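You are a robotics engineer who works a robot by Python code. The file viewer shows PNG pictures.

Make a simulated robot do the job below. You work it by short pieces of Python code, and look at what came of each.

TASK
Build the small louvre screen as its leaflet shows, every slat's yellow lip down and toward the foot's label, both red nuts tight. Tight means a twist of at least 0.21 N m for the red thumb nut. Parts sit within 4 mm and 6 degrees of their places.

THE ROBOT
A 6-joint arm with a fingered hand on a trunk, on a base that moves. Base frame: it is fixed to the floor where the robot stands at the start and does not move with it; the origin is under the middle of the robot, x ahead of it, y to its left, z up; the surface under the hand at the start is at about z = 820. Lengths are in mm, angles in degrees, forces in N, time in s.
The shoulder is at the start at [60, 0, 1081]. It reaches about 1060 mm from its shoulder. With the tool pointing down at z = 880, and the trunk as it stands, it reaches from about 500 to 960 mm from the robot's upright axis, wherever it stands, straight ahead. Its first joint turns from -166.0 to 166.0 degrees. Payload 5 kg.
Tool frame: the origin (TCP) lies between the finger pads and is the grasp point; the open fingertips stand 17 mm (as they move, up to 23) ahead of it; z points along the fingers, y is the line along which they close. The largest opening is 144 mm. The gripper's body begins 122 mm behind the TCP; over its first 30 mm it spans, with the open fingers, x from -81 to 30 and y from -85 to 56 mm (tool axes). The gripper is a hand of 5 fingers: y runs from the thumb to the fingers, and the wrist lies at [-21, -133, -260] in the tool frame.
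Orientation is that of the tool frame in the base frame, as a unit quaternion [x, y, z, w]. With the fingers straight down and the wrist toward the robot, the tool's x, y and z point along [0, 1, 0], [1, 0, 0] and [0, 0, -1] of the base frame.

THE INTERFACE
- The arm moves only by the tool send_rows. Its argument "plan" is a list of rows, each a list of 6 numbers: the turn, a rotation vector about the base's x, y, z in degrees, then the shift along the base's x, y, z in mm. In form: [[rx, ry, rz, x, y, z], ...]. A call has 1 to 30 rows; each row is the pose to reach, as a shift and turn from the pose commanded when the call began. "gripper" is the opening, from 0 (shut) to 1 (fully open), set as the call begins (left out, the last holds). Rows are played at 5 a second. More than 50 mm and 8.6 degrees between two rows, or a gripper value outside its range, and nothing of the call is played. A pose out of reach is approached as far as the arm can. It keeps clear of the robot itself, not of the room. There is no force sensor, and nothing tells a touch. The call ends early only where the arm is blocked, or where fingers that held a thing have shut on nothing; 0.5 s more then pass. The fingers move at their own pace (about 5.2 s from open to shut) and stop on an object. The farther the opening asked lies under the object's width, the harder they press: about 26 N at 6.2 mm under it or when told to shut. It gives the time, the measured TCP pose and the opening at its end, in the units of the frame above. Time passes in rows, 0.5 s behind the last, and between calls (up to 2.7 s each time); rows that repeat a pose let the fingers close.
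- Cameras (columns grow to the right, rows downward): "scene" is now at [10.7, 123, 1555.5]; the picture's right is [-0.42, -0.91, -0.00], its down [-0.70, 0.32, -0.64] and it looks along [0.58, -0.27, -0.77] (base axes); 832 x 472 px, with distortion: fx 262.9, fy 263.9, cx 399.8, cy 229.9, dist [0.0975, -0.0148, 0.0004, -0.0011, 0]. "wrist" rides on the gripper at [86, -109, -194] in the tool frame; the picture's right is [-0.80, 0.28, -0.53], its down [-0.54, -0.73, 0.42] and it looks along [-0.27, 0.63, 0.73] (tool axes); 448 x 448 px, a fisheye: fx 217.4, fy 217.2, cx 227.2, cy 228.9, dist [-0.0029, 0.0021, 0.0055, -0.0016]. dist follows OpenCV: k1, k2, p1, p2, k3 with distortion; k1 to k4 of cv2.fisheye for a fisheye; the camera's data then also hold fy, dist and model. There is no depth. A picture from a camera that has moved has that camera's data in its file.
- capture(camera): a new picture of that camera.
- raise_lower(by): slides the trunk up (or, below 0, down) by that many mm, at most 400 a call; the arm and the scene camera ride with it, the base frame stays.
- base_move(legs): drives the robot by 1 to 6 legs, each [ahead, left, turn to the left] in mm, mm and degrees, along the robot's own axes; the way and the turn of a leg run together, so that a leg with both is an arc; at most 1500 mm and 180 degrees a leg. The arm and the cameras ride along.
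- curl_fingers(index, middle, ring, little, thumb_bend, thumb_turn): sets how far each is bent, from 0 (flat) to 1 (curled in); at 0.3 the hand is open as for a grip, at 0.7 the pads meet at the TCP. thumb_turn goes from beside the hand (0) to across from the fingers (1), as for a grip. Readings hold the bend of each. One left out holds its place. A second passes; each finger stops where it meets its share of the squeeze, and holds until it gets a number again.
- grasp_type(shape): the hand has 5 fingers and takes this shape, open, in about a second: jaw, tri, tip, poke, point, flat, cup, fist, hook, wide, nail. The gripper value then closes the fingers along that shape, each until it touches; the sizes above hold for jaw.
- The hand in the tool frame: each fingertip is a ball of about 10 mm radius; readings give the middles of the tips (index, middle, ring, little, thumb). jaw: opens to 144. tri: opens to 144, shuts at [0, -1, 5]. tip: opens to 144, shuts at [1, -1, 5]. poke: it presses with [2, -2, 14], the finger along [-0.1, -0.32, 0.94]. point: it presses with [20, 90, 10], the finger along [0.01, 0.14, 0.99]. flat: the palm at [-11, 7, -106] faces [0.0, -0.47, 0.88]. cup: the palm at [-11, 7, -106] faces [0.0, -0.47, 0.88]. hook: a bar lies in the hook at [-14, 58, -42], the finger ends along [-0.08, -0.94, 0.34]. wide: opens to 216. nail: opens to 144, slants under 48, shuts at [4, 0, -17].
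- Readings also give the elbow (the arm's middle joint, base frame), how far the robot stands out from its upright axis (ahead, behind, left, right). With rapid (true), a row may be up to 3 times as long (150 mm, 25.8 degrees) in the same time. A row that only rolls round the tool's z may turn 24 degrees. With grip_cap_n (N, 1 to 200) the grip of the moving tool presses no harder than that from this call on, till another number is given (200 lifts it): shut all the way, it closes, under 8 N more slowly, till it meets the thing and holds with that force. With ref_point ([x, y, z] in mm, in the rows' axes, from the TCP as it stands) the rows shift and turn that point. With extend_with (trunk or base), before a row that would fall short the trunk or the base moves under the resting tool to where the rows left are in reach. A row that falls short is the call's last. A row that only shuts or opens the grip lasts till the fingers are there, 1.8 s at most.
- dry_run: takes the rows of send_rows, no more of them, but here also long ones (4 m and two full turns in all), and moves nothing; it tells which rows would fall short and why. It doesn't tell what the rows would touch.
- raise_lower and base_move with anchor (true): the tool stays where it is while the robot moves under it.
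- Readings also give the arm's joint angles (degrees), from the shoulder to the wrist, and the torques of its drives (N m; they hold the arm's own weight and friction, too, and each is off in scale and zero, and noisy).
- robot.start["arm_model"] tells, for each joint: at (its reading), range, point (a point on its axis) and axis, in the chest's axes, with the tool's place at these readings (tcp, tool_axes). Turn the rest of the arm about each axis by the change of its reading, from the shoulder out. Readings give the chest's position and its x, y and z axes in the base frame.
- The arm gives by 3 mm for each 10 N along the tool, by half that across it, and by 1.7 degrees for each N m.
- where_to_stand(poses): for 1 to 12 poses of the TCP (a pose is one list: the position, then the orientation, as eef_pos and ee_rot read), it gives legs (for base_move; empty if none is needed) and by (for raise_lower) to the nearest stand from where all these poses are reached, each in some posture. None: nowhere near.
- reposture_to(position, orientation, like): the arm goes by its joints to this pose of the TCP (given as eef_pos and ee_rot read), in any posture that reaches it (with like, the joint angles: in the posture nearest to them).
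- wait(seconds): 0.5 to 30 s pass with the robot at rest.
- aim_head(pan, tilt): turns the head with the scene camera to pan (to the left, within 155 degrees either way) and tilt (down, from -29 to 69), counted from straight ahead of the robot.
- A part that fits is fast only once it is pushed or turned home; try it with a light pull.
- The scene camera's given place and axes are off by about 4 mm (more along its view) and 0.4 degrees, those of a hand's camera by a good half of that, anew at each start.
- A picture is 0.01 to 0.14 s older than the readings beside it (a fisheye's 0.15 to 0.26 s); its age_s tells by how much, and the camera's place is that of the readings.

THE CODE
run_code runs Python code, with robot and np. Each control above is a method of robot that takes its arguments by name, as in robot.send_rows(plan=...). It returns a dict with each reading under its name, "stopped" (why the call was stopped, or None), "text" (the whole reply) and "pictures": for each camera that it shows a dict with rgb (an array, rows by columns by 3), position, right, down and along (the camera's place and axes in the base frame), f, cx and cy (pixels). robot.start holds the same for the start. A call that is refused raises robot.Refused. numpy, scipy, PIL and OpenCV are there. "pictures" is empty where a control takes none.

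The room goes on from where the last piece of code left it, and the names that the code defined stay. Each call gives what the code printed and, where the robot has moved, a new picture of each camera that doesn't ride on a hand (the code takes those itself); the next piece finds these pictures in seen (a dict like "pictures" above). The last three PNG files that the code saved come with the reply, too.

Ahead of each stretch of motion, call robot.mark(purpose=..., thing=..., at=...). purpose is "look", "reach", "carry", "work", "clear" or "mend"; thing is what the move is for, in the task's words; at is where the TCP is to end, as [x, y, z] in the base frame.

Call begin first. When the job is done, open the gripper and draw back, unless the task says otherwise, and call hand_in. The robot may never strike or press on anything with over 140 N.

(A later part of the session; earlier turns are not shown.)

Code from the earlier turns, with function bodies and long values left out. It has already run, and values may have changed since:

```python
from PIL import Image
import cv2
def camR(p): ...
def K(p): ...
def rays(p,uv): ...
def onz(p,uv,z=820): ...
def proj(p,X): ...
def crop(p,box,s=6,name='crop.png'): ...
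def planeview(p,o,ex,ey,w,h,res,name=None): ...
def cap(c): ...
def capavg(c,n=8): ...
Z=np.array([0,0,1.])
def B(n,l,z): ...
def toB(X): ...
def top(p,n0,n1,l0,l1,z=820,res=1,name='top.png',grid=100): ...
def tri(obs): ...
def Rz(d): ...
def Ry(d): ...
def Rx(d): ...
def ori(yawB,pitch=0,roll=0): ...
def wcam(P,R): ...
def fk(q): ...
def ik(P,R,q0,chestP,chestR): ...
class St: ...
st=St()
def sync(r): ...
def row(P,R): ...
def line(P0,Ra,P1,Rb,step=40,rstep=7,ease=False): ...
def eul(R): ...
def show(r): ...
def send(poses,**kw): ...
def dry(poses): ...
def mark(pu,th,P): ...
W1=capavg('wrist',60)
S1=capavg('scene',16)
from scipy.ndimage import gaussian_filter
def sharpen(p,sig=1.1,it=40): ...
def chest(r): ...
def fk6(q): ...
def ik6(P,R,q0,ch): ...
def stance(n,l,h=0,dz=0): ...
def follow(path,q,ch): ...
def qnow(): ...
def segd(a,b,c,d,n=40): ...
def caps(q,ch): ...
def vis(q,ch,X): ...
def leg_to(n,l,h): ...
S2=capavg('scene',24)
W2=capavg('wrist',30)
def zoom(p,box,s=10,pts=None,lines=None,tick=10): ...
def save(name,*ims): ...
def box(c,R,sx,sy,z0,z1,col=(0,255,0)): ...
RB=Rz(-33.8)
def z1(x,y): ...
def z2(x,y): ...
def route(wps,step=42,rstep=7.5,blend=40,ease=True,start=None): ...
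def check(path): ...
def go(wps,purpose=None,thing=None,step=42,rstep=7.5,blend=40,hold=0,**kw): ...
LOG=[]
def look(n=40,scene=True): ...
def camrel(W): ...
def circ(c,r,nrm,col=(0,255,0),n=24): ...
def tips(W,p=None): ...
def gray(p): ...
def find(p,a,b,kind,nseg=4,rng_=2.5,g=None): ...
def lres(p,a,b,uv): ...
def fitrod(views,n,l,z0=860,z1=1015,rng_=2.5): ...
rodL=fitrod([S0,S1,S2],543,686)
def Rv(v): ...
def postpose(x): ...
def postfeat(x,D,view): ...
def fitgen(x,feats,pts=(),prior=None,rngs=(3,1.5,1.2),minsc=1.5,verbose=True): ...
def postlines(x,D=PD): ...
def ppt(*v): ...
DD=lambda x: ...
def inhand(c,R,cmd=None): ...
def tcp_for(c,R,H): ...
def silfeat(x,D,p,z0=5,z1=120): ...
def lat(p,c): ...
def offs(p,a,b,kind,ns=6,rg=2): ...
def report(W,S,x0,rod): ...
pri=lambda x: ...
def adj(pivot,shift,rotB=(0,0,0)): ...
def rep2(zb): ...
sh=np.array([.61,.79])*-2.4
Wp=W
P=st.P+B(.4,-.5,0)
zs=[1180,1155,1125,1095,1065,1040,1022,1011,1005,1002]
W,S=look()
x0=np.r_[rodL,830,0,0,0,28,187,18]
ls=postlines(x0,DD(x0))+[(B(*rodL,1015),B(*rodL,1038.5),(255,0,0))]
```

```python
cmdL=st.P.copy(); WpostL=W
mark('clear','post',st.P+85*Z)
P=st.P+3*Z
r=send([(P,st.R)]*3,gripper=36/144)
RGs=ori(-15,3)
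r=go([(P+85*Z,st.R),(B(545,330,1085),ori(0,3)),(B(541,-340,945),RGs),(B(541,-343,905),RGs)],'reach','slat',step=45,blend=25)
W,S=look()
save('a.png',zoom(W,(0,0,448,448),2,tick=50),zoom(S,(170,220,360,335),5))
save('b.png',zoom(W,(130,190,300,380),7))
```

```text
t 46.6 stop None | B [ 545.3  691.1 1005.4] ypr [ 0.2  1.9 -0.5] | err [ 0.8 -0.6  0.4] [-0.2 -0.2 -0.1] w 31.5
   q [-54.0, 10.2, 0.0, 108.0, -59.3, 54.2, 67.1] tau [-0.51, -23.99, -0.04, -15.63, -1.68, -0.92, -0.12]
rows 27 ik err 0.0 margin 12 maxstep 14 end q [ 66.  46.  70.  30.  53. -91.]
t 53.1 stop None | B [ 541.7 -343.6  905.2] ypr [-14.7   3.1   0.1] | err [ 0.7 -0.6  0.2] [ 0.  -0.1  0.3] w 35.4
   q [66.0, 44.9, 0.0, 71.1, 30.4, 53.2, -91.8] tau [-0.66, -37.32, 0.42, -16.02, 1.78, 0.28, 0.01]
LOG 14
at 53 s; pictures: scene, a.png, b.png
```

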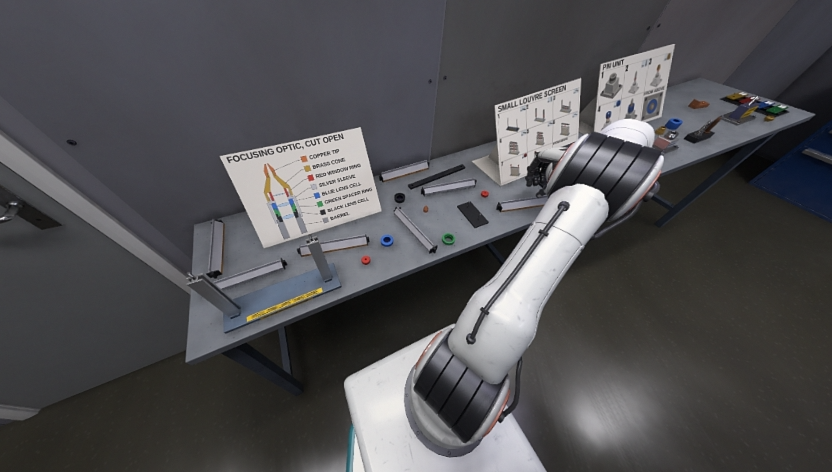

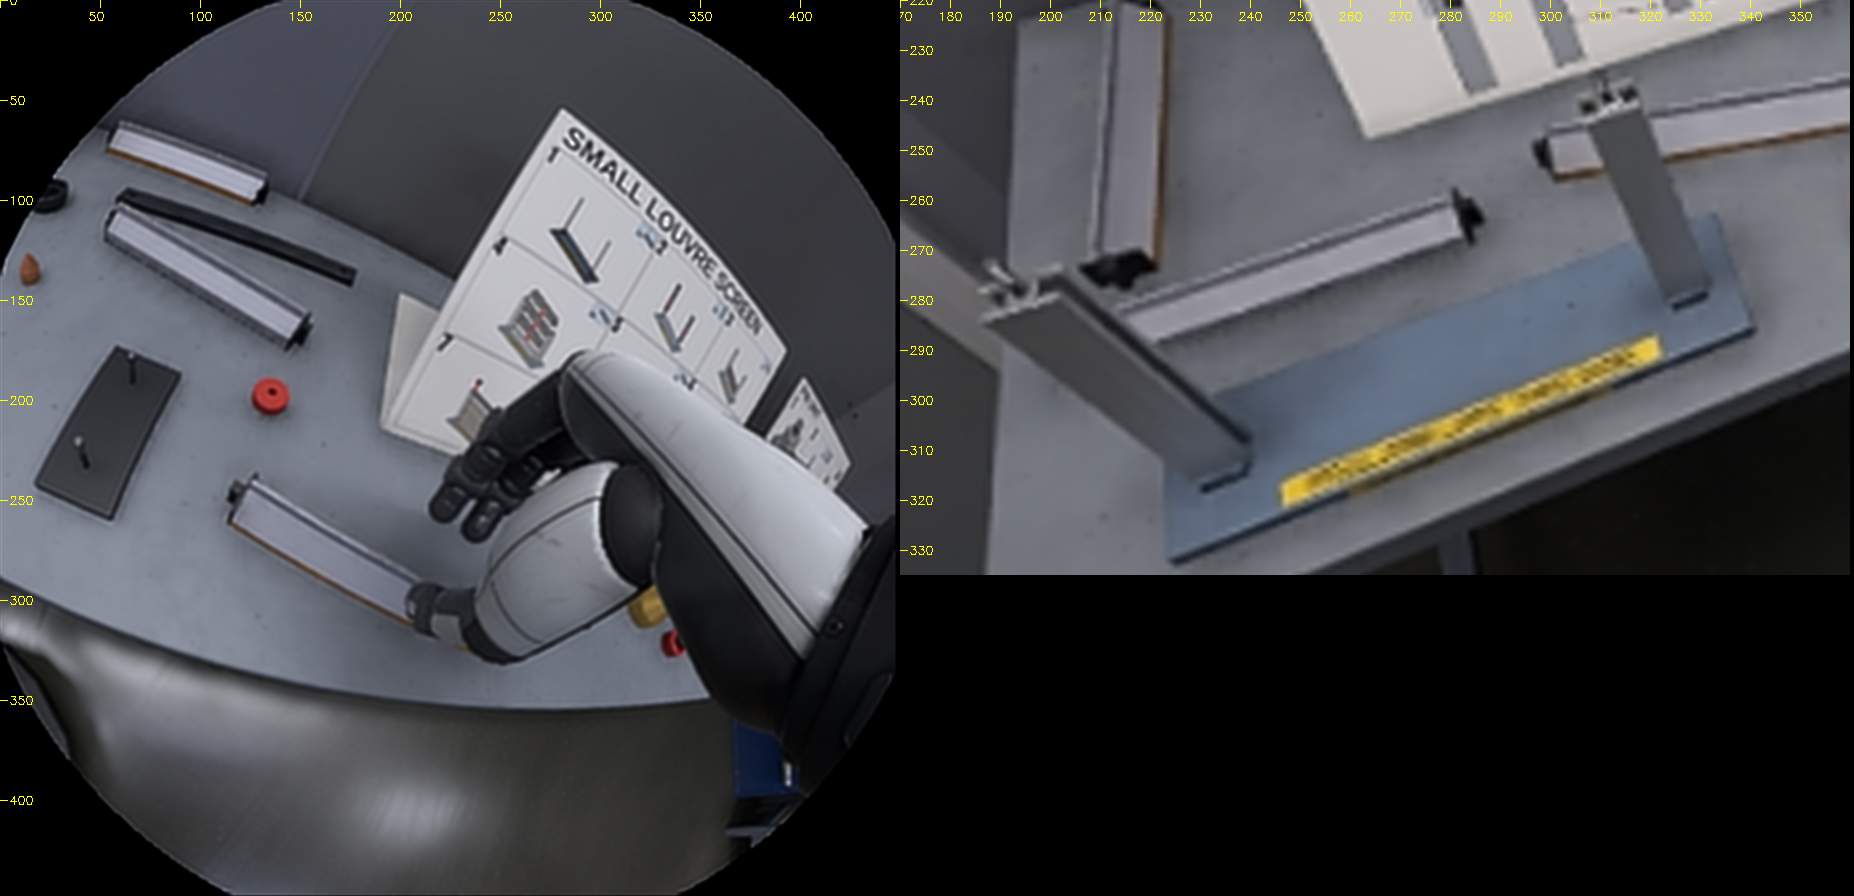

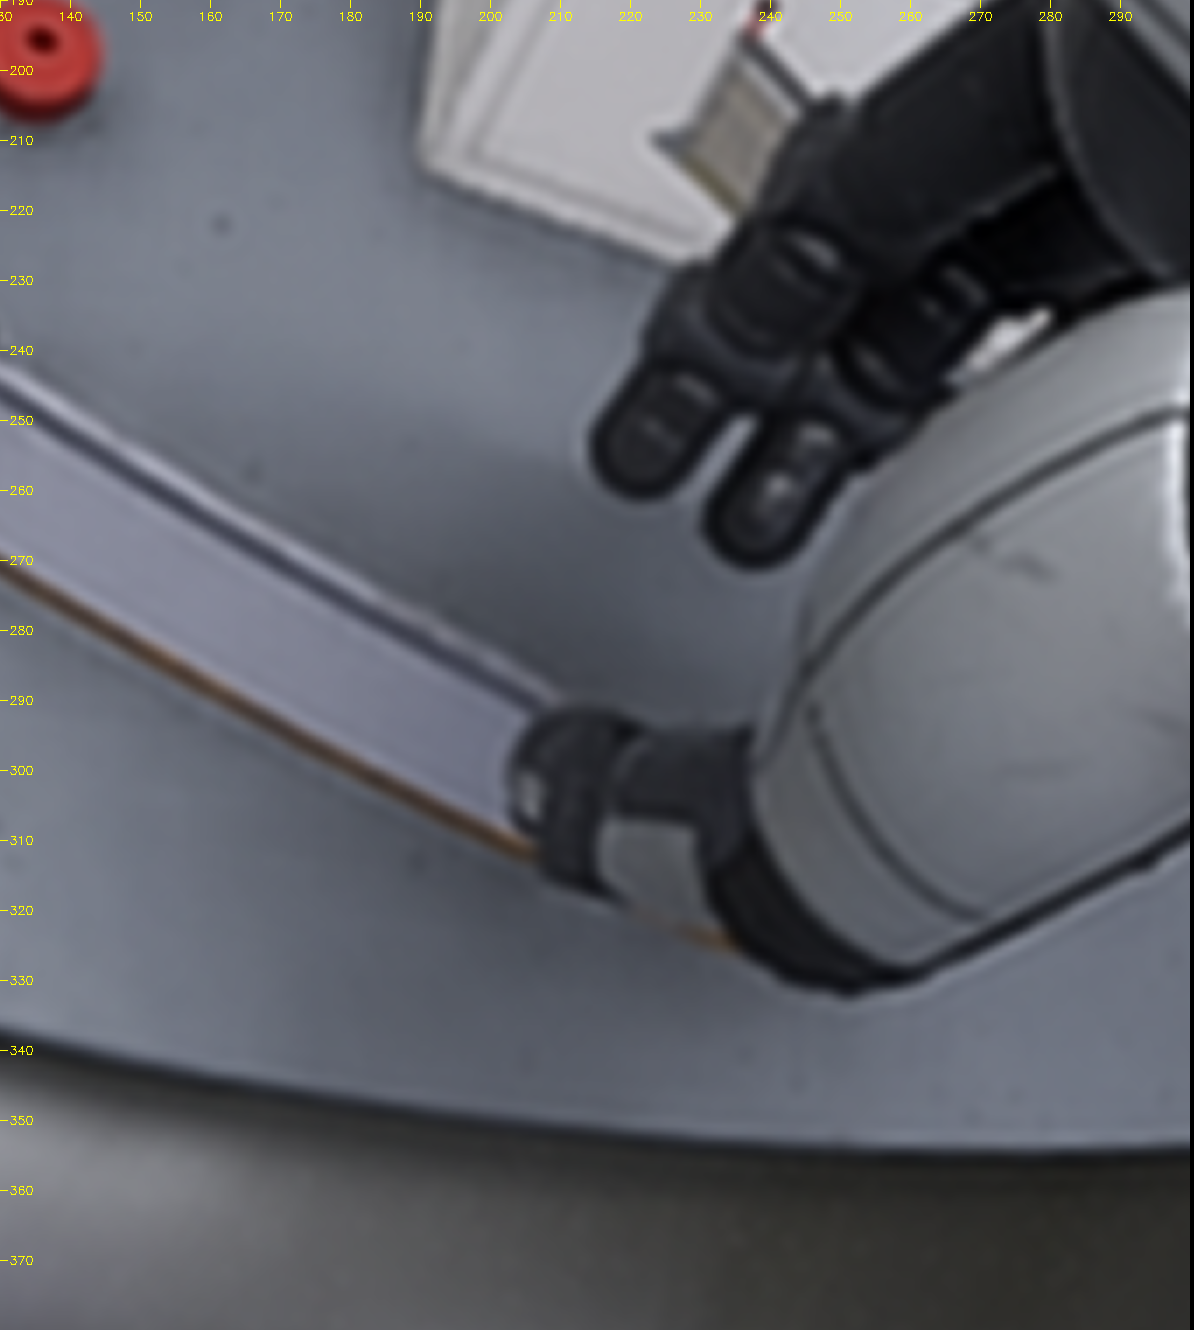

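```python
import time
try:
    import numba; print('numba')
except Exception as e: print('no numba')
import os; print(os.cpu_count())
def prism(poly,s0,s1,ids,idend):
    poly=np.array(poly,float); c=poly.mean(0); Nn=[];d=[]
    for i in range(len(poly)):
        e=poly[(i+1)%len(poly)]-poly[i]; n=np.array([e[1],-e[0]]); n/=np.linalg.norm(n)
        if n@(poly[i]-c)<0: n=-n
        Nn.append([n[0],0,n[1]]); d.append(n@poly[i])
    Nn+=[[0,-1,0],[0,1,0]]; d+=[-s0,s1]
    return np.array(Nn,np.float32),np.array(d,np.float32),np.array(list(ids)+[idend]*2)
def rect(a0,a1,h0,h1): return [(a0,h0),(a1,h0),(a1,h1),(a0,h1)]   # faces: bottom, back, top, front
SN=['Lb','tp','pw','ph','tw','Lt','hf','ft','hr','af','zf','zl','ab','zb','th']
SP=dict(Lb=108.5,tp=2.5,pw=18,ph=24,tw=3.5,Lt=118,hf=42,ft=1.2,hr=32,af=-17,zf=12,zl=4,ab=15,zb=15,th=24)
def slatprisms(D):
    o=[]; Lb=D['Lb']
    o.append(prism([(0,D['hr']),(D['af'],D['zf']),(D['af'],D['zf']-.5),(0,D['hr']-.5)],-Lb,Lb,[1,2,1,1],1))
    o.append(prism(rect(D['af'],D['af']+1.5,D['zl'],D['zf']),-Lb,Lb,[2]*4,2))
    o.append(prism([(0,D['hr']),(D['ab'],D['zb']),(D['ab'],D['zb']-.5),(0,D['hr']-.5)],-Lb,Lb,[3]*4,3))
    o.append(prism(rect(-D['ft'],D['ft'],D['hr']-3,D['hf']),-Lb,Lb,[4,4,5,4],4))
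    for a,b,c in ((Lb,Lb+D['tp'],D['Lt']),):
        for sg in (1,-1):
            o.append(prism(rect(-D['pw'],D['pw'],0,D['ph']),*sorted([sg*a,sg*b]),[6,6,7,6],6))
            o.append(prism(rect(-D['tw'],D['tw'],0,D['th']),*sorted([sg*b,sg*c]),[6,6,7,6],6))
    return o
def cast(o,d,prs,tb=None,ib=None):
    if tb is None: tb=np.full(len(d),np.inf,np.float32); ib=np.zeros(len(d),int)
    for Nn,dd,ids in prs:
        den=Nn@d.T; num=(dd-Nn@o)[:,None].astype(np.float32)
        with np.errstate(all='ignore'): t=num/den
        ten=np.where(den<0,t,-np.inf); t0=ten.max(0); t1=np.where(den>0,t,np.inf).min(0)
        h=np.where((t0<t1)&(t0<tb)&(t0>0))[0]
        tb[h]=t0[h]; ib[h]=ids[ten[:,h].argmax(0)]
    return tb,ib
HANDP=np.array([(210,255),(219,228),(240,200),(280,175),(300,170),(345,190),(448,255),(448,448),(395,400),(370,365),(330,330),(318,305),(285,322),(255,337),(232,330),(205,317),(199,298),(208,280),(225,265)])
HM=np.zeros((448,448),np.uint8); cv2.circle(HM,(227,229),240,1,-1); cv2.fillPoly(HM,[HANDP.astype(np.int32)],0)
def pose6(x): return B(*x[:3]),RB@Rz(x[3])@Ry(x[4])@Rx(x[5])    # n,l,z,yaw,roll about its length (top to the back),tilt (left end up)
class View:
    def __init__(v,p,x,ext=((-21,21),(-121,121),(0,46)),mar=4,ss=3,nid=8,occl=()):
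        v.p=p; v.x=np.array(x,float); c,R=pose6(v.x); v.ss=ss; v.nid=nid
        Hh,Ww=p['rgb'].shape[:2]; m=np.zeros((Hh,Ww),np.uint8)
        ss_=np.linspace(*ext[1],9)
        for s0,s1 in zip(ss_[:-1],ss_[1:]):
            q=proj(p,[c+R@np.array([a,s_,h]) for a in ext[0] for s_ in (s0,s1) for h in ext[2]])
            cv2.fillConvexPoly(m,cv2.convexHull(q.round().astype(np.int32)),1)
        k=lambda r_: cv2.getStructuringElement(cv2.MORPH_ELLIPSE,(2*r_+1,2*r_+1))
        m=cv2.dilate(m,k(mar)); v.fish=p['model']=='fisheye'
        if v.fish: m&=HM
        for X in occl: 
            mm=np.zeros_like(m); cv2.fillConvexPoly(mm,cv2.convexHull(proj(p,X).round().astype(np.int32)),1); m&=1-cv2.dilate(mm,k(3))
        m2=cv2.dilate(m,k(3)); ys,xs=np.where(m2); v.box=(xs.min(),ys.min(),xs.max()+1,ys.max()+1)
        sl=np.s_[v.box[1]:v.box[3],v.box[0]:v.box[2]]; v.m=m[sl]>0; v.m2=m2[sl]>0; v.img=p['rgbf'][sl]
        g=np.array([((i+(j+.5)/ss)/ss-.5,(j+(ss-i-.5)/ss)/ss-.5) for i in range(ss) for j in range(ss)])
        uv=(np.c_[xs,ys][:,None]+g[None]).reshape(-1,2); v.d=rays(p,uv).astype(np.float32)
        v.sig=1.2 if v.fish else .5; v.y=v.img[v.m]; v.w=np.ones(len(v.y))
        ym,xm=np.where(m); gp=(onz(p,np.c_[xm,ym],c[2])-c)@R; s_=gp[:,1]/120; a_=gp[:,0]/40; v.s=s_-s_.mean()
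        dd=np.hypot(gp[:,0],np.maximum(np.abs(gp[:,1])-100,0))
        v.bg=np.stack([np.ones_like(s_),s_,s_**2,a_,np.exp(-(dd/22)**2)],1)
    def ids(v,x,D):
        c,R=pose6(x); return cast((R.T@(v.p['position']-c)).astype(np.float32),v.d@R.astype(np.float32),v.model(D))[1]
    model=staticmethod(slatprisms)
    def res(v,x,D):
        ib=v.ids(x,D).reshape(-1,v.ss**2); C=np.zeros(v.m2.shape+(v.nid,),np.float32); C[...,0]=1
        C[v.m2]=np.stack([(ib==k).mean(1) for k in range(v.nid)],1)
        C=gaussian_filter(C,(v.sig,v.sig,0))[v.m]
        A=np.c_[C[:,:1]*v.bg,C[:,1:],C[:,1:]*v.s[:,None]*.5]; Aw=A*v.w[:,None]
        co=np.linalg.solve(Aw.T@Aw+1e-3*np.eye(A.shape[1]),Aw.T@(v.y*v.w[:,None])); v.co=co; v.fit=A@co
        return ((v.fit-v.y)*v.w[:,None]).ravel()
    def rew(v,sc=8): v.w=1/np.sqrt(1+(np.abs(v.fit-v.y).mean(1)/sc)**2)
    def jac(v,D,idx):
        h=np.array([.4,.4,.4,.2,1,.2])*(1 if v.fish else 1.6)
        return np.stack([(v.res(v.x+np.eye(6)[i]*h[i],D)-v.res(v.x-np.eye(6)[i]*h[i],D))/(2*h[i]) for i in idx],1)
    def fitpose(v,D,idx=(0,1,3),it=6,prior=None):
        idx=list(idx); x0=v.x.copy()
        for k in range(it):
            J=v.jac(D,idx); r=v.res(v.x,D); Hh=J.T@J; g=J.T@r
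            if prior is not None: Pm=np.diag(1500/np.array(prior,float)**2); Hh=Hh+Pm; g=g+Pm@(v.x-x0)[idx]
            dx=-np.linalg.solve(Hh,g); best=min((1,2,.4),key=lambda t:(v.res(v.x+t*np.eye(6)[idx].T@dx,D)**2).sum())
            v.x[idx]+=best*dx; v.res(v.x,D); v.rew(20 if k<2 else 10)
        v.sd=np.sqrt(np.diag(np.linalg.inv(Hh))*1500)
        return v.x
    def pic(v,s=5):
        a=np.where(v.m[...,None],v.img,0); b=a.copy(); b[v.m]=v.fit
        im=np.clip((np.vstack if a.shape[1]>a.shape[0] else np.hstack)([a,b])*1.3,0,255).astype(np.uint8)
        return cv2.resize(im,None,fx=s,fy=s,interpolation=cv2.INTER_CUBIC)
def slatlines(x,D=SP,col=(0,255,0)):
    c,R=pose6(x); f=lambda *v: c+R@np.array(v); Lb=D['Lb']; o=[]
    for a,h in ((0,D['hf']),(D['af'],D['zl'])): o.append((f(a,-Lb,h),f(a,Lb,h),col))
    for sg in (1,-1):
        o+=box(f(0,sg*(Lb+D['tp']),0),R,2*D['pw'],0,0,D['ph'],col)+box(f(0,sg*(Lb+D['tp']+D['Lt'])/2,0),R,2*D['tw'],D['Lt']-Lb-D['tp'],0,D['th'],col)
    return o
SL=dict(A=[805,733,820,88,0,0],B=[645,660,820,180,0,0],C=[648,384,820,-12,0,0],D=[607,105,820,99,0,0],E=[910,-4,820,0,0,0],F=[742,-123,820,168,0,0],G=[540,-346,820,-15,0,0])
ls=sum([slatlines(x) for x in SL.values()],[])
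save('a.png',zoom(S2,(185,150,570,305),5,lines=ls,tick=50))
save('b.png',zoom(W,(40,50,240,330),4,lines=ls,tick=50))
```

```text
no numba
2
at 53 s; pictures: a.png, b.png
```

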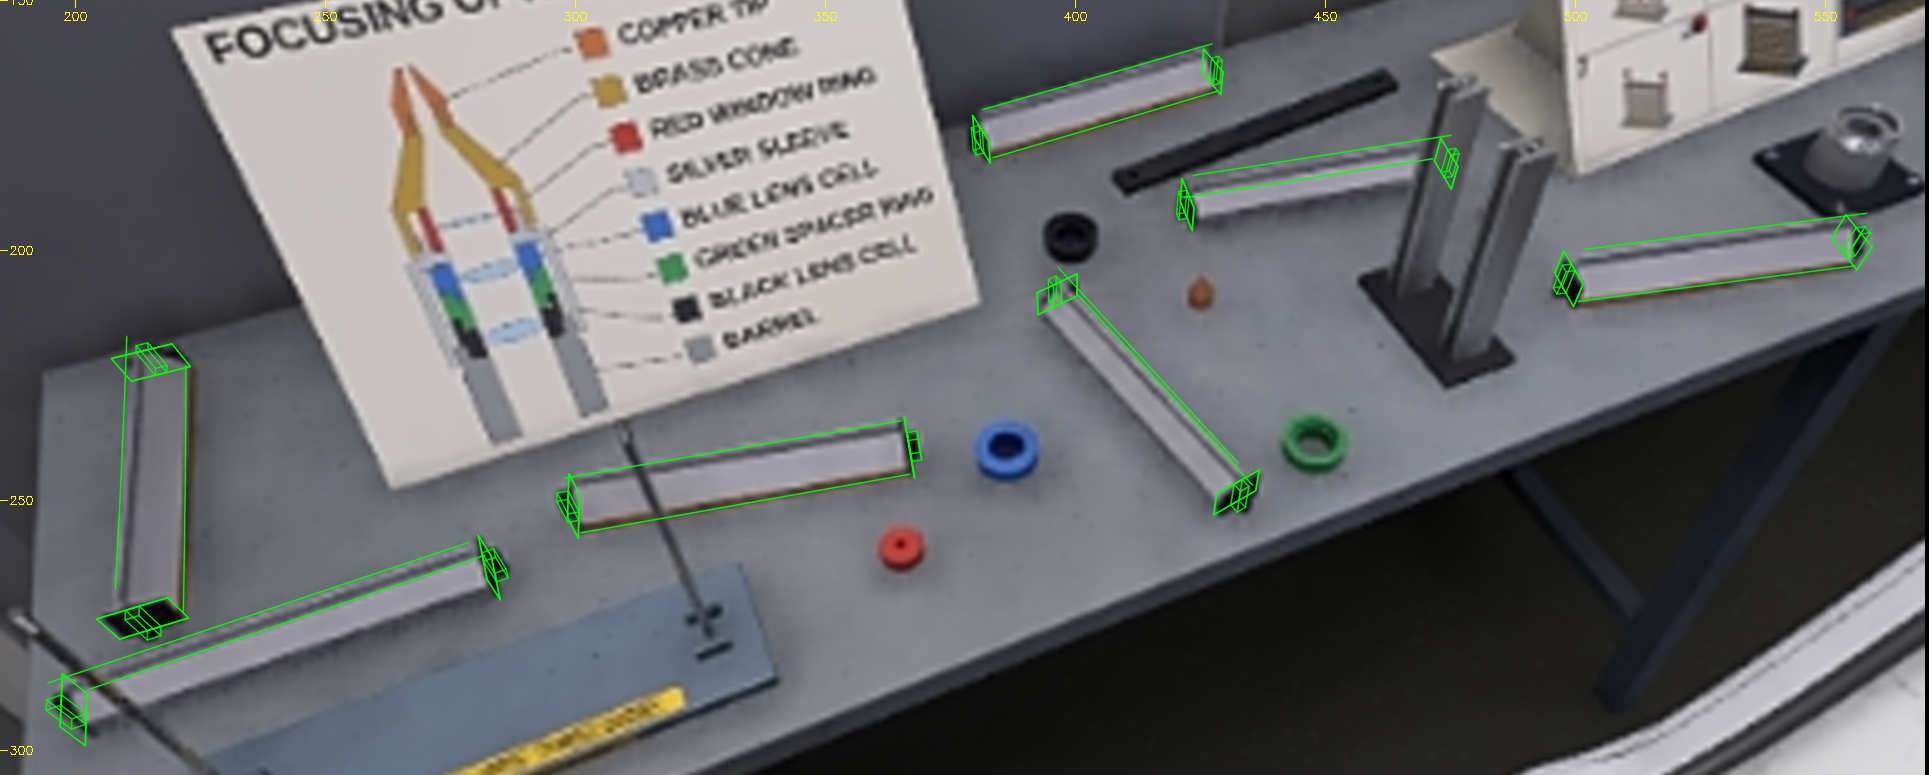

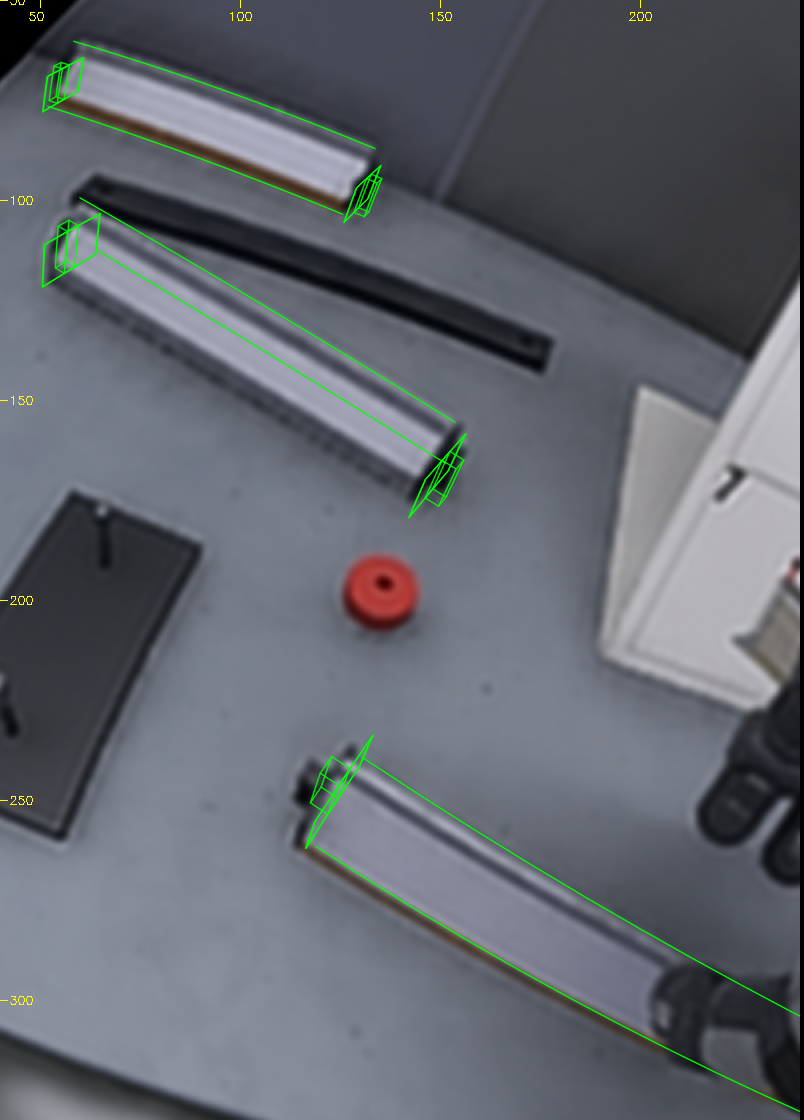

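```python
SP.update(pw=16,hf=39,hr=31,af=-15.5,zf=11,zl=4,ab=15,zb=14)
def postocc(rod): return [B(rod[0]+a,rod[1]+b,z) for a in(-9,9) for b in(-14,14) for z in(830,1040)]
S14=LOG[14][1]
t0=time.time()
VS=[('G',LOG[14][0]),('G',W1),('F',LOG[14][0]),('D',LOG[1][0]),('A',LOG[13][0]),('B',LOG[7][0]),('A',LOG[12][1]),('A',S2),('C',S2),('B',S2),('D',S1),('D',S2),('G',S2),('F',LOG[8][0]),('A',LOG[7][0]),('C',LOG[0][0]),('G',W2)]
VS=[(k,p) for i,(k,p) in enumerate(VS) if i!=6]
views=[View(p,SL[k]) for k,p in VS]
for (k,p),v in zip(VS,views): print(k,p['model'],v.fitpose(SP,it=4))
print(time.time()-t0)
```

```text
G fisheye [ 540.7  -341.9   820.    -13.53    0.      0.  ]
G fisheye [ 541.33 -343.17  820.    -14.02    0.      0.  ]
F fisheye [ 744.28 -121.68  820.    169.      0.      0.  ]
D fisheye [606.73 104.64 820.   100.53   0.     0.  ]
A fisheye [808.53 731.31 820.    86.74   0.     0.  ]
B fisheye [649.35 658.06 820.   179.76   0.     0.  ]
A radial [803.42 731.66 820.    87.03   0.     0.  ]
C radial [648.25 384.81 820.   -12.29   0.     0.  ]
B radial [644.5  657.91 820.   179.93   0.     0.  ]
D radial [603.43 104.94 820.   100.17   0.     0.  ]
D radial [601.81 107.67 820.   100.11   0.     0.  ]
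G radial [ 538.97 -342.76  820.    -13.61    0.      0.  ]
F fisheye [ 744.37 -121.1   820.    169.32    0.      0.  ]
A fisheye [809.77 731.29 820.    88.01   0.     0.  ]
C fisheye [653.89 383.26 820.   -11.94   0.     0.  ]
G fisheye [ 540.13 -339.49  820.    -12.73    0.      0.  ]
5.66598916053772
at 53 s; pictures: none, as the robot has not moved
```

```python
def fitshape(views,D,names,it=8,idx=(0,1,3),pri=4.):
    idx=list(idx)
    for k in range(it):
        Hs=np.eye(len(names))*1500/pri**2; gs=np.zeros(len(names)); keep=[]; tot=0
        for v in views:
            h=.4 if v.fish else .6
            Js=np.stack([(v.res(v.x,{**D,n:D[n]+h})-v.res(v.x,{**D,n:D[n]-h}))/(2*h) for n in names],1)
            Jp=v.jac(D,idx); r=v.res(v.x,D); tot+=r@r
            Ai=np.linalg.inv(Jp.T@Jp); Bm=Jp.T@Js; gp=Jp.T@r
            Hs+=Js.T@Js-Bm.T@Ai@Bm; gs+=Js.T@r-Bm.T@Ai@gp; keep.append((Ai,Bm,gp))
        ds=-np.linalg.solve(Hs,gs); dps=[-Ai@(gp+Bm@ds) for Ai,Bm,gp in keep]
        E=np.eye(6)[idx].T
        cost=lambda t: sum((v.res(v.x+t*E@dp,{**D,**{n:D[n]+t*d for n,d in zip(names,ds)}})**2).sum() for v,dp in zip(views,dps))
        t=min((.5,1,2,3),key=cost)
        for n,d in zip(names,ds): D[n]+=t*d
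        for v,dp in zip(views,dps): v.x+=t*E@dp; v.res(v.x,D); v.rew(10)
        print(int(tot),t,{n:round(float(D[n]),1) for n in names})
    print('sd',np.sqrt(np.diag(np.linalg.inv(Hs))*1500))
t0=time.time(); fitshape(views,SP,SN,it=8); print(time.time()-t0)
def sheet(name,ims,Wd=1900):
    rows=[[]]; w=0
    for i in ims:
        if w+i.shape[1]>Wd and rows[-1]: rows.append([]); w=0
        rows[-1].append(i); w+=i.shape[1]
    o=[]
    for r_ in rows:
        h=max(i.shape[0] for i in r_); a=np.hstack([np.pad(i,((0,h-i.shape[0]),(0,0),(0,0))) for i in r_]); o.append(a)
    w=max(a.shape[1] for a in o); Image.fromarray(np.vstack([np.pad(a,((0,0),(0,w-a.shape[1]),(0,0))) for a in o])).save(name)
sheet('a.png',[v.pic(3.5) for v in views[:12]])
for (k,p),v in zip(VS,views): print(k,p['model'],v.x[[0,1,3]])
```

```text
3794133 1 {'Lb': 107.8, 'tp': 2.7, 'pw': 15.5, 'ph': 22.9, 'tw': 3.3, 'Lt': 117.8, 'hf': 38.7, 'ft': 1.3, 'hr': 30.7, 'af': -16.7, 'zf': 9.7, 'zl': 6.2, 'ab': 14.7, 'zb': 14.8, 'th': 23.7}
3475727 1 {'Lb': 107.3, 'tp': 2.7, 'pw': 15.3, 'ph': 22.6, 'tw': 3.2, 'Lt': 117.5, 'hf': 38.3, 'ft': 1.4, 'hr': 30.7, 'af': -17.3, 'zf': 8.9, 'zl': 6.4, 'ab': 14.7, 'zb': 15.2, 'th': 23.6}
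3333084 1 {'Lb': 107.0, 'tp': 2.8, 'pw': 15.1, 'ph': 22.5, 'tw': 3.3, 'Lt': 117.4, 'hf': 38.1, 'ft': 1.3, 'hr': 30.8, 'af': -17.7, 'zf': 8.8, 'zl': 5.9, 'ab': 14.7, 'zb': 15.4, 'th': 23.7}
3244670 1 {'Lb': 106.9, 'tp': 2.9, 'pw': 15.0, 'ph': 22.2, 'tw': 3.4, 'Lt': 117.3, 'hf': 37.9, 'ft': 1.3, 'hr': 30.7, 'af': -18.0, 'zf': 8.7, 'zl': 5.4, 'ab': 14.7, 'zb': 15.4, 'th': 23.6}
3186152 1 {'Lb': 106.8, 'tp': 2.9, 'pw': 14.9, 'ph': 22.2, 'tw': 3.4, 'Lt': 117.2, 'hf': 37.9, 'ft': 1.2, 'hr': 30.6, 'af': -18.0, 'zf': 8.6, 'zl': 5.1, 'ab': 14.7, 'zb': 15.5, 'th': 23.7}
3158309 1 {'Lb': 106.7, 'tp': 3.0, 'pw': 14.9, 'ph': 22.1, 'tw': 3.4, 'Lt': 117.2, 'hf': 37.9, 'ft': 1.2, 'hr': 30.7, 'af': -18.0, 'zf': 8.6, 'zl': 4.8, 'ab': 14.7, 'zb': 15.6, 'th': 23.7}
3137684 2 {'Lb': 106.7, 'tp': 3.0, 'pw': 14.9, 'ph': 22.0, 'tw': 3.4, 'Lt': 117.1, 'hf': 37.9, 'ft': 1.2, 'hr': 30.7, 'af': -18.0, 'zf': 8.8, 'zl': 4.0, 'ab': 14.7, 'zb': 15.5, 'th': 23.9}
3108662 0.5 {'Lb': 106.7, 'tp': 3.0, 'pw': 14.9, 'ph': 22.0, 'tw': 3.5, 'Lt': 117.1, 'hf': 37.9, 'ft': 1.2, 'hr': 30.7, 'af': -18.0, 'zf': 8.8, 'zl': 3.9, 'ab': 14.7, 'zb': 15.5, 'th': 23.8}
sd [0.11 0.19 0.19 0.33 0.2  0.19 0.16 0.08 0.2  0.14 0.23 0.35 0.15 0.2  0.37]
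41.63992714881897
G fisheye [ 541.02 -340.03  -13.88]
G fisheye [ 542.37 -339.69  -13.64]
F fisheye [ 743.33 -122.76  169.29]
D fisheye [605.57 104.98 100.21]
A fisheye [808.28 732.02  87.11]
B fisheye [648.96 656.38 179.57]
A radial [803.24 731.69  86.73]
C radial [650.67 383.64 -12.28]
B radial [644.21 657.53 180.09]
D radial [602.9  105.65 100.33]
D radial [601.3  107.79 100.11]
G radial [ 539.17 -343.34  -13.89]
F fisheye [ 744.21 -119.36  169.18]
A fisheye [808.7  730.88  87.  ]
C fisheye [656.58 382.06 -13.2 ]
G fisheye [ 541.37 -342.03  -13.71]
at 53 s; pictures: none, as the robot has not moved
```

View /workdir/runs/start0/a.png

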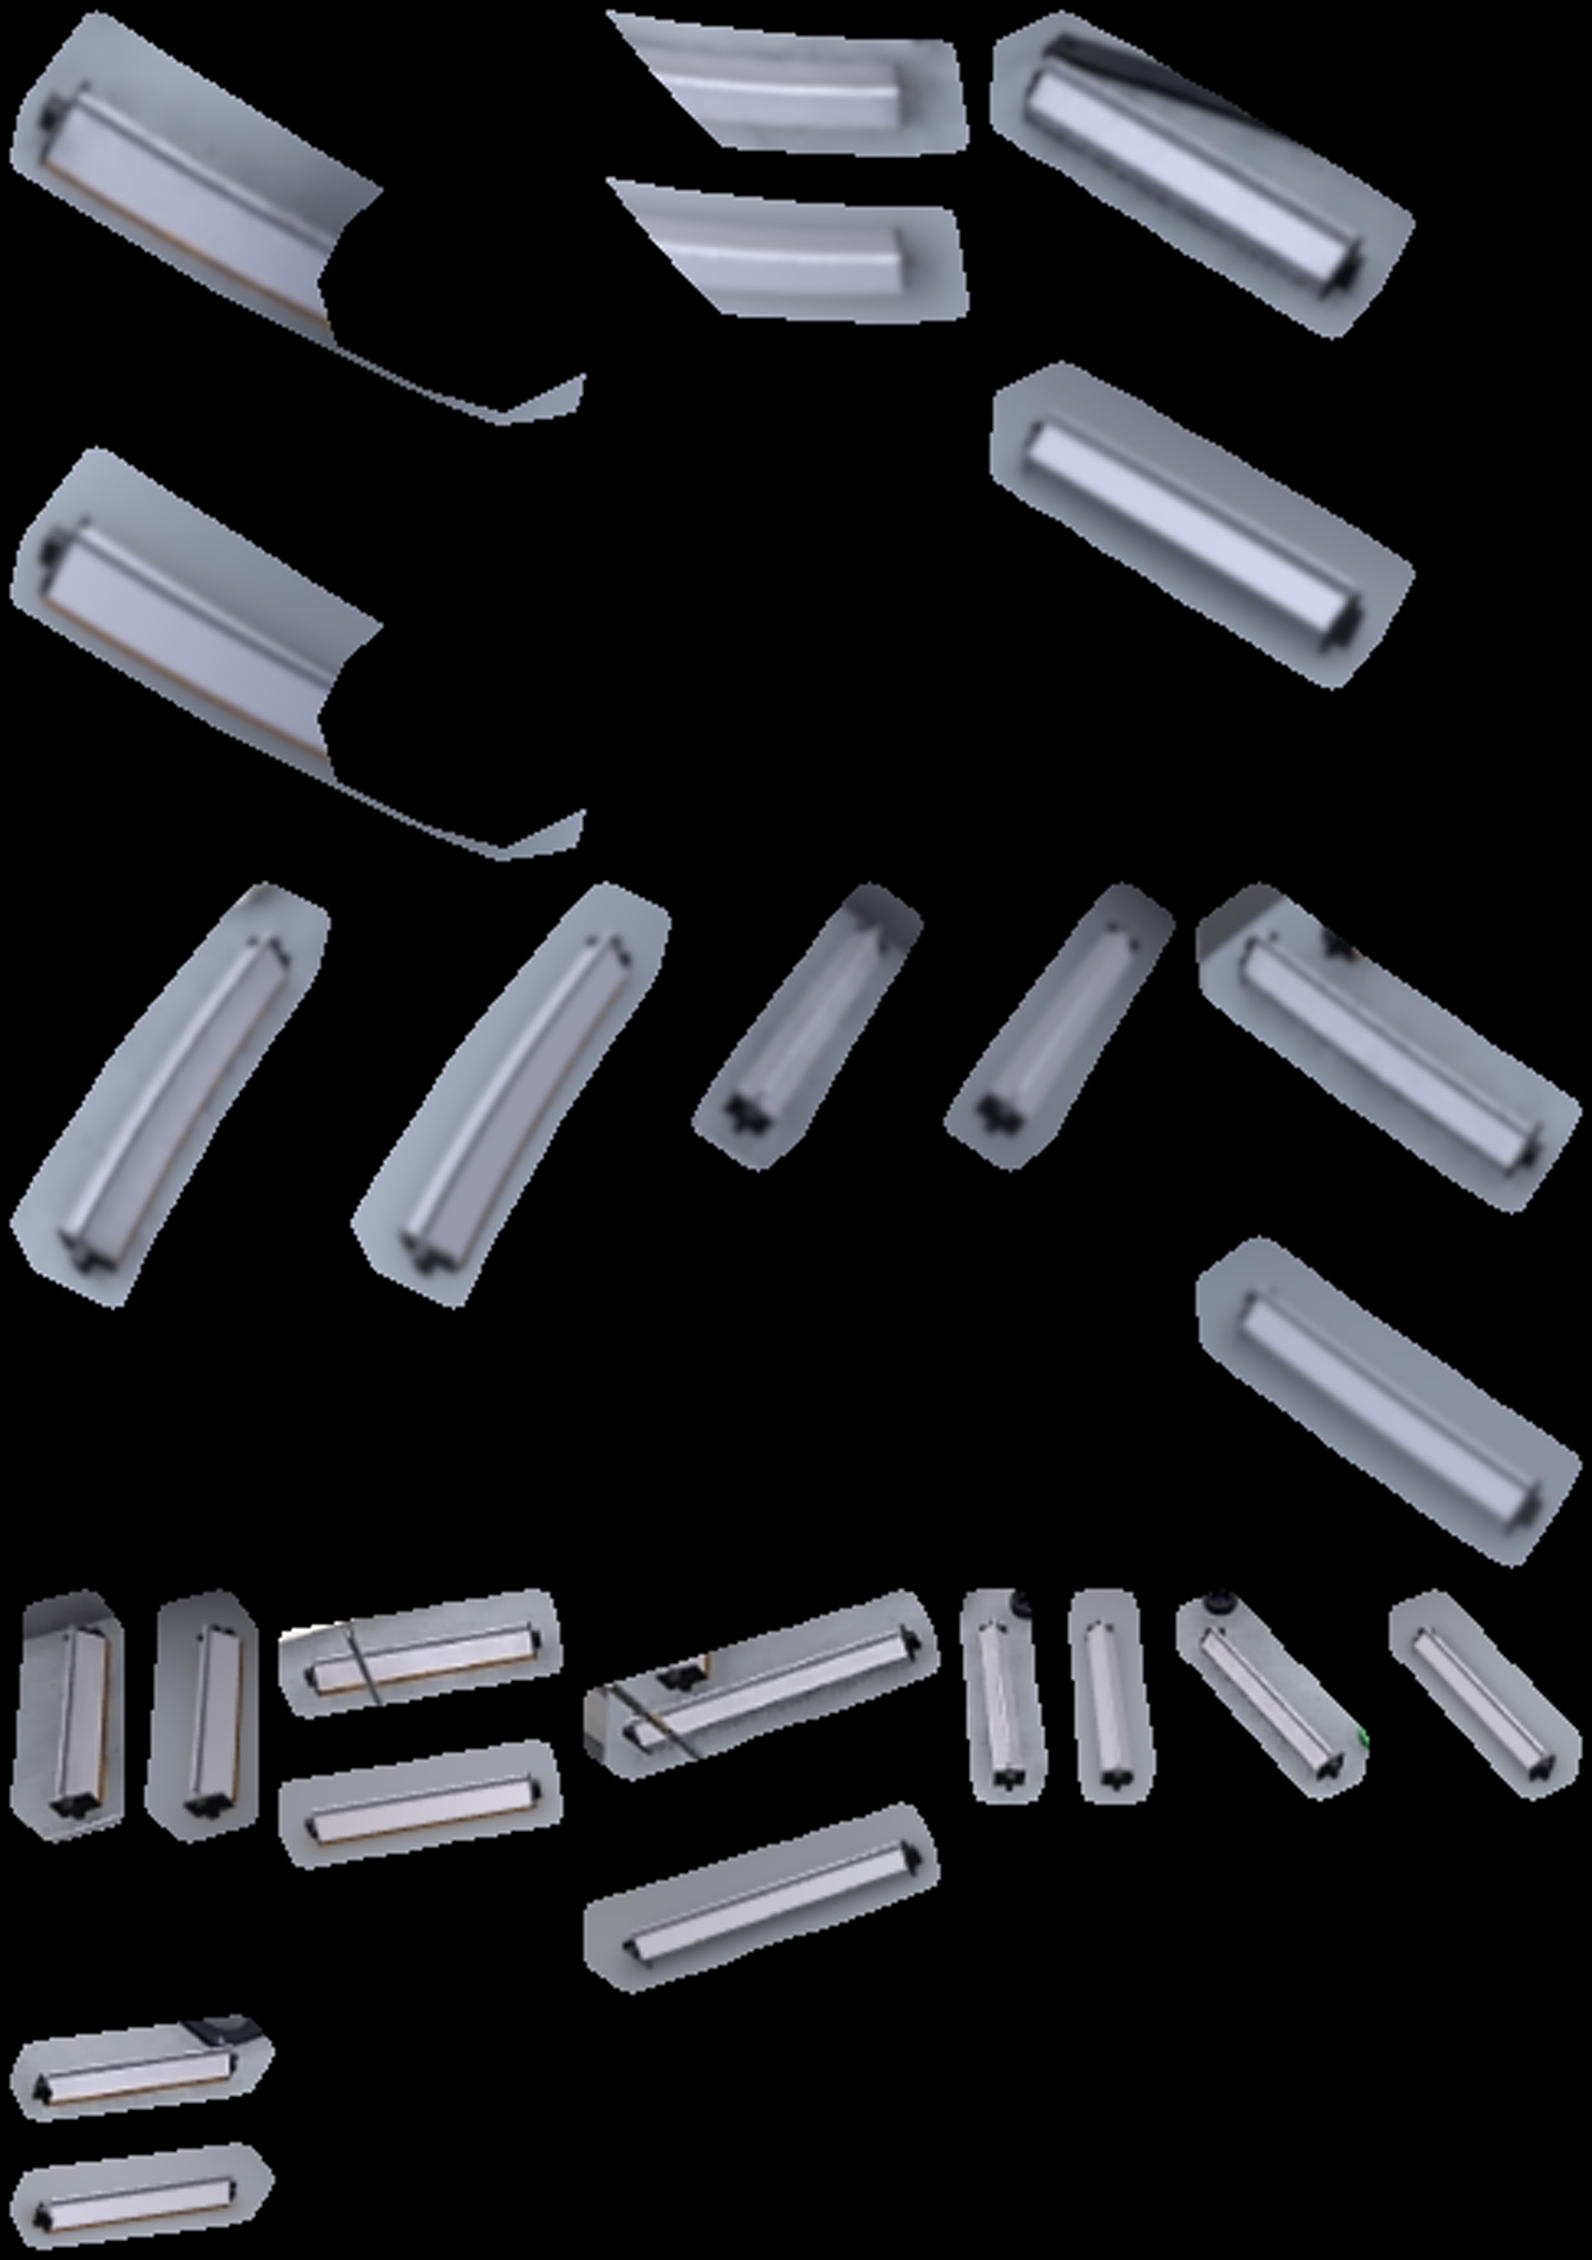

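```python
SP.update(Lb=107,tp=3,pw=15,ph=22.5,tw=3.5,Lt=117.4,th=23.5)
xG=np.array([541.0,-341.0,820,-13.85,0,0])
def slatgrasp(x,h=38.5,pitch=3,sx=3.5,a=1.0):
    c,R=pose6(x); return c+R@np.array([a,sx,h]),ori(x[3],pitch)
Pg,Rg=slatgrasp(xG)
mark('reach','slat',Pg)
r=robot.grasp_type(shape='tri'); st.r=r; print(r['width'],r['fingertips'],r['bend'])
```

```text
137.6 [[11.6, 76.7, 5.7], [-13.8, 80.8, 5.1], [-34.9, -10.7, -74.0], [-51.6, -13.7, -83.2], [-0.8, -82.4, 3.0]] [0.31, 0.31, 0.93, 0.94, 0.32, 0.97]
at 54 s; pictures: scene
```

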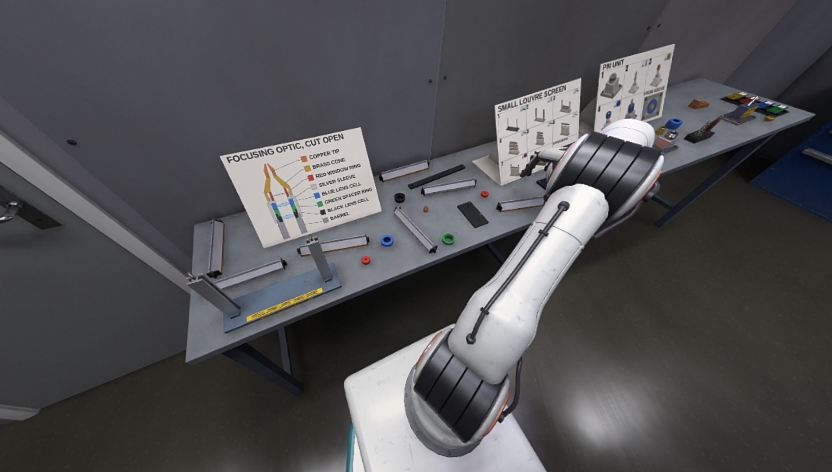

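```python
Pg,Rg=slatgrasp(xG,h=39.5,sx=2.5)
path=line(st.P,st.R,Pg,Rg,step=2.4); r=send(path,gripper=20/144); print(r['fingertips'])
W,S=look()
for Wq,_ in LOG: print(camrel(Wq))
v=View(W,xG); print(v.fitpose(SP,(0,1,3)),v.sd)
save('a.png',zoom(W,(110,200,290,340),7,lines=slatlines(v.x)+tips(W)))
```

```text
t 60.3 stop None | B [ 542.5 -338.5  859.1] ypr [-13.9   2.9   0.2] | err [-0.1  0.3 -0.4] [0.2 0.  0. ] w 19.1
   q [65.8, 48.0, 0.0, 72.5, 34.5, 50.2, -96.1] tau [-0.65, -37.95, 0.31, -15.43, 1.89, 0.26, -0.08]
[[12.7, 20.0, 5.2], [-11.8, 20.3, 5.2], [-35.3, -9.6, -77.6], [-50.1, -12.0, -88.0], [-0.2, -22.6, 4.9]]
LOG 15
(array([  85.85, -109.04, -194.6 ]), array([-35.31,  45.69, 142.36]))
(array([  85.73, -108.36, -193.44]), array([-35.25,  45.34, 142.41]))
(array([  85.76, -108.49, -193.74]), array([-35.28,  45.37, 142.39]))
(array([  84.68, -108.84, -193.86]), array([-35.  ,  45.96, 142.44]))
(array([  85.64, -108.87, -194.13]), array([-35.16,  45.97, 142.34]))
(array([  85.68, -109.6 , -193.45]), array([-35.2 ,  45.89, 142.18]))
(array([  86.37, -108.94, -194.93]), array([-35.14,  45.87, 142.12]))
(array([  85.91, -111.19, -197.05]), array([-35.08,  45.77, 142.32]))
(array([  85.43, -108.48, -193.74]), array([-35.08,  45.9 , 142.15]))
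(array([  86.3 , -107.99, -194.9 ]), array([-35.1 ,  46.  , 142.28]))
(array([  85.39, -110.34, -193.83]), array([-35.28,  46.06, 142.18]))
(array([  86.06, -110.96, -193.95]), array([-35.46,  46.08, 142.16]))
(array([  86.2 , -109.93, -192.92]), array([-35.32,  46.14, 142.1 ]))
(array([  85.88, -109.1 , -195.9 ]), array([-35.12,  46.15, 142.16]))
(array([  84.37, -109.22, -194.18]), array([-34.86,  45.95, 142.14]))
(array([  85.23, -107.48, -194.89]), array([-34.77,  45.78, 142.44]))
[ 539.99 -340.64  820.    -14.42    0.      0.  ] [0.13 0.11 0.09]
at 60 s; pictures: scene, a.png
```

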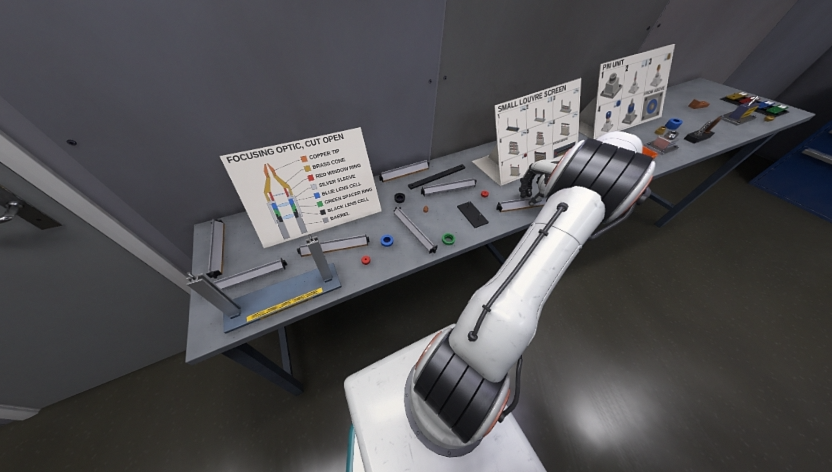

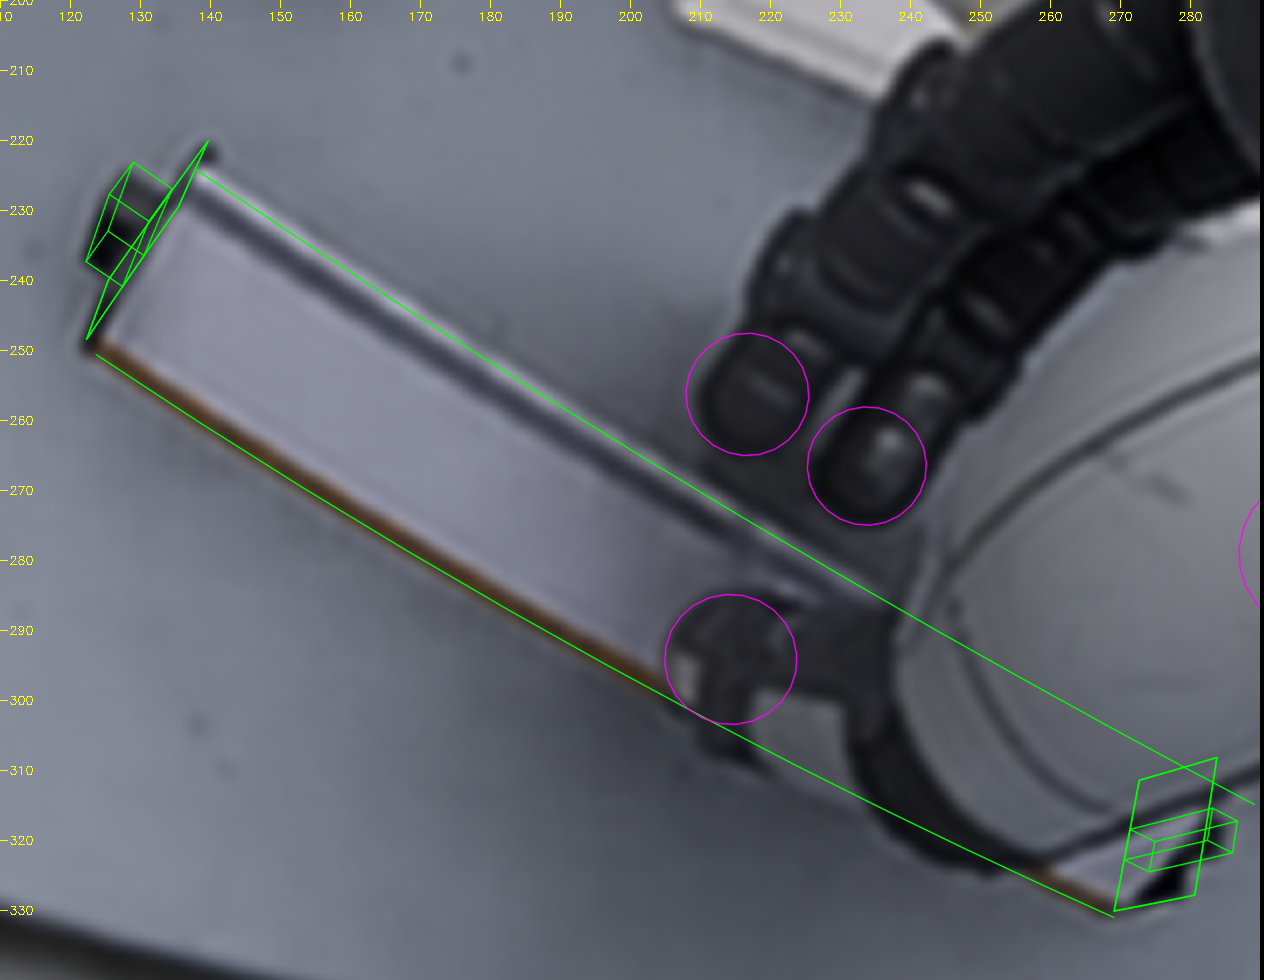

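```python
CP=np.array([85.6,-109.0,-194.0]); CRm=Rv([-35.15,45.93,142.25])
def fixcam(W,cmd=None):
    P,R=cmd or W['cmd']; p=dict(W); M=R@CRm; p.update(position=P+R@CP,right=M[:,0],down=M[:,1],along=M[:,2]); return p
Wpre=W
Pg,Rg=slatgrasp(xG,h=39.3,sx=.8,pitch=1)
r=send([(Pg,Rg)]*6,gripper=0.0); print(r['fingertips'])
Wcl,_=look(scene=False)
save('a.png',zoom(Wcl,(110,200,300,340),7,lines=slatlines(v.x)+tips(Wcl)))
```

```text
t 62.0 stop None | B [ 542.2 -341.   860. ] ypr [-13.9   1.2  -0.2] | err [ 0.1 -0.5  0.7] [-0.2 -0.1 -0. ] w 0.3
   q [65.4, 48.6, 0.0, 70.8, 30.9, 50.6, -93.0] tau [-0.59, -37.27, 0.01, -14.53, 1.6, 0.3, -0.05]
[[12.2, 8.0, 5.1], [-10.8, 8.6, 4.2], [-35.1, -10.5, -85.7], [-51.0, -10.6, -95.1], [0.4, -8.8, 3.2]]
LOG 16
at 62 s; pictures: scene, a.png
```

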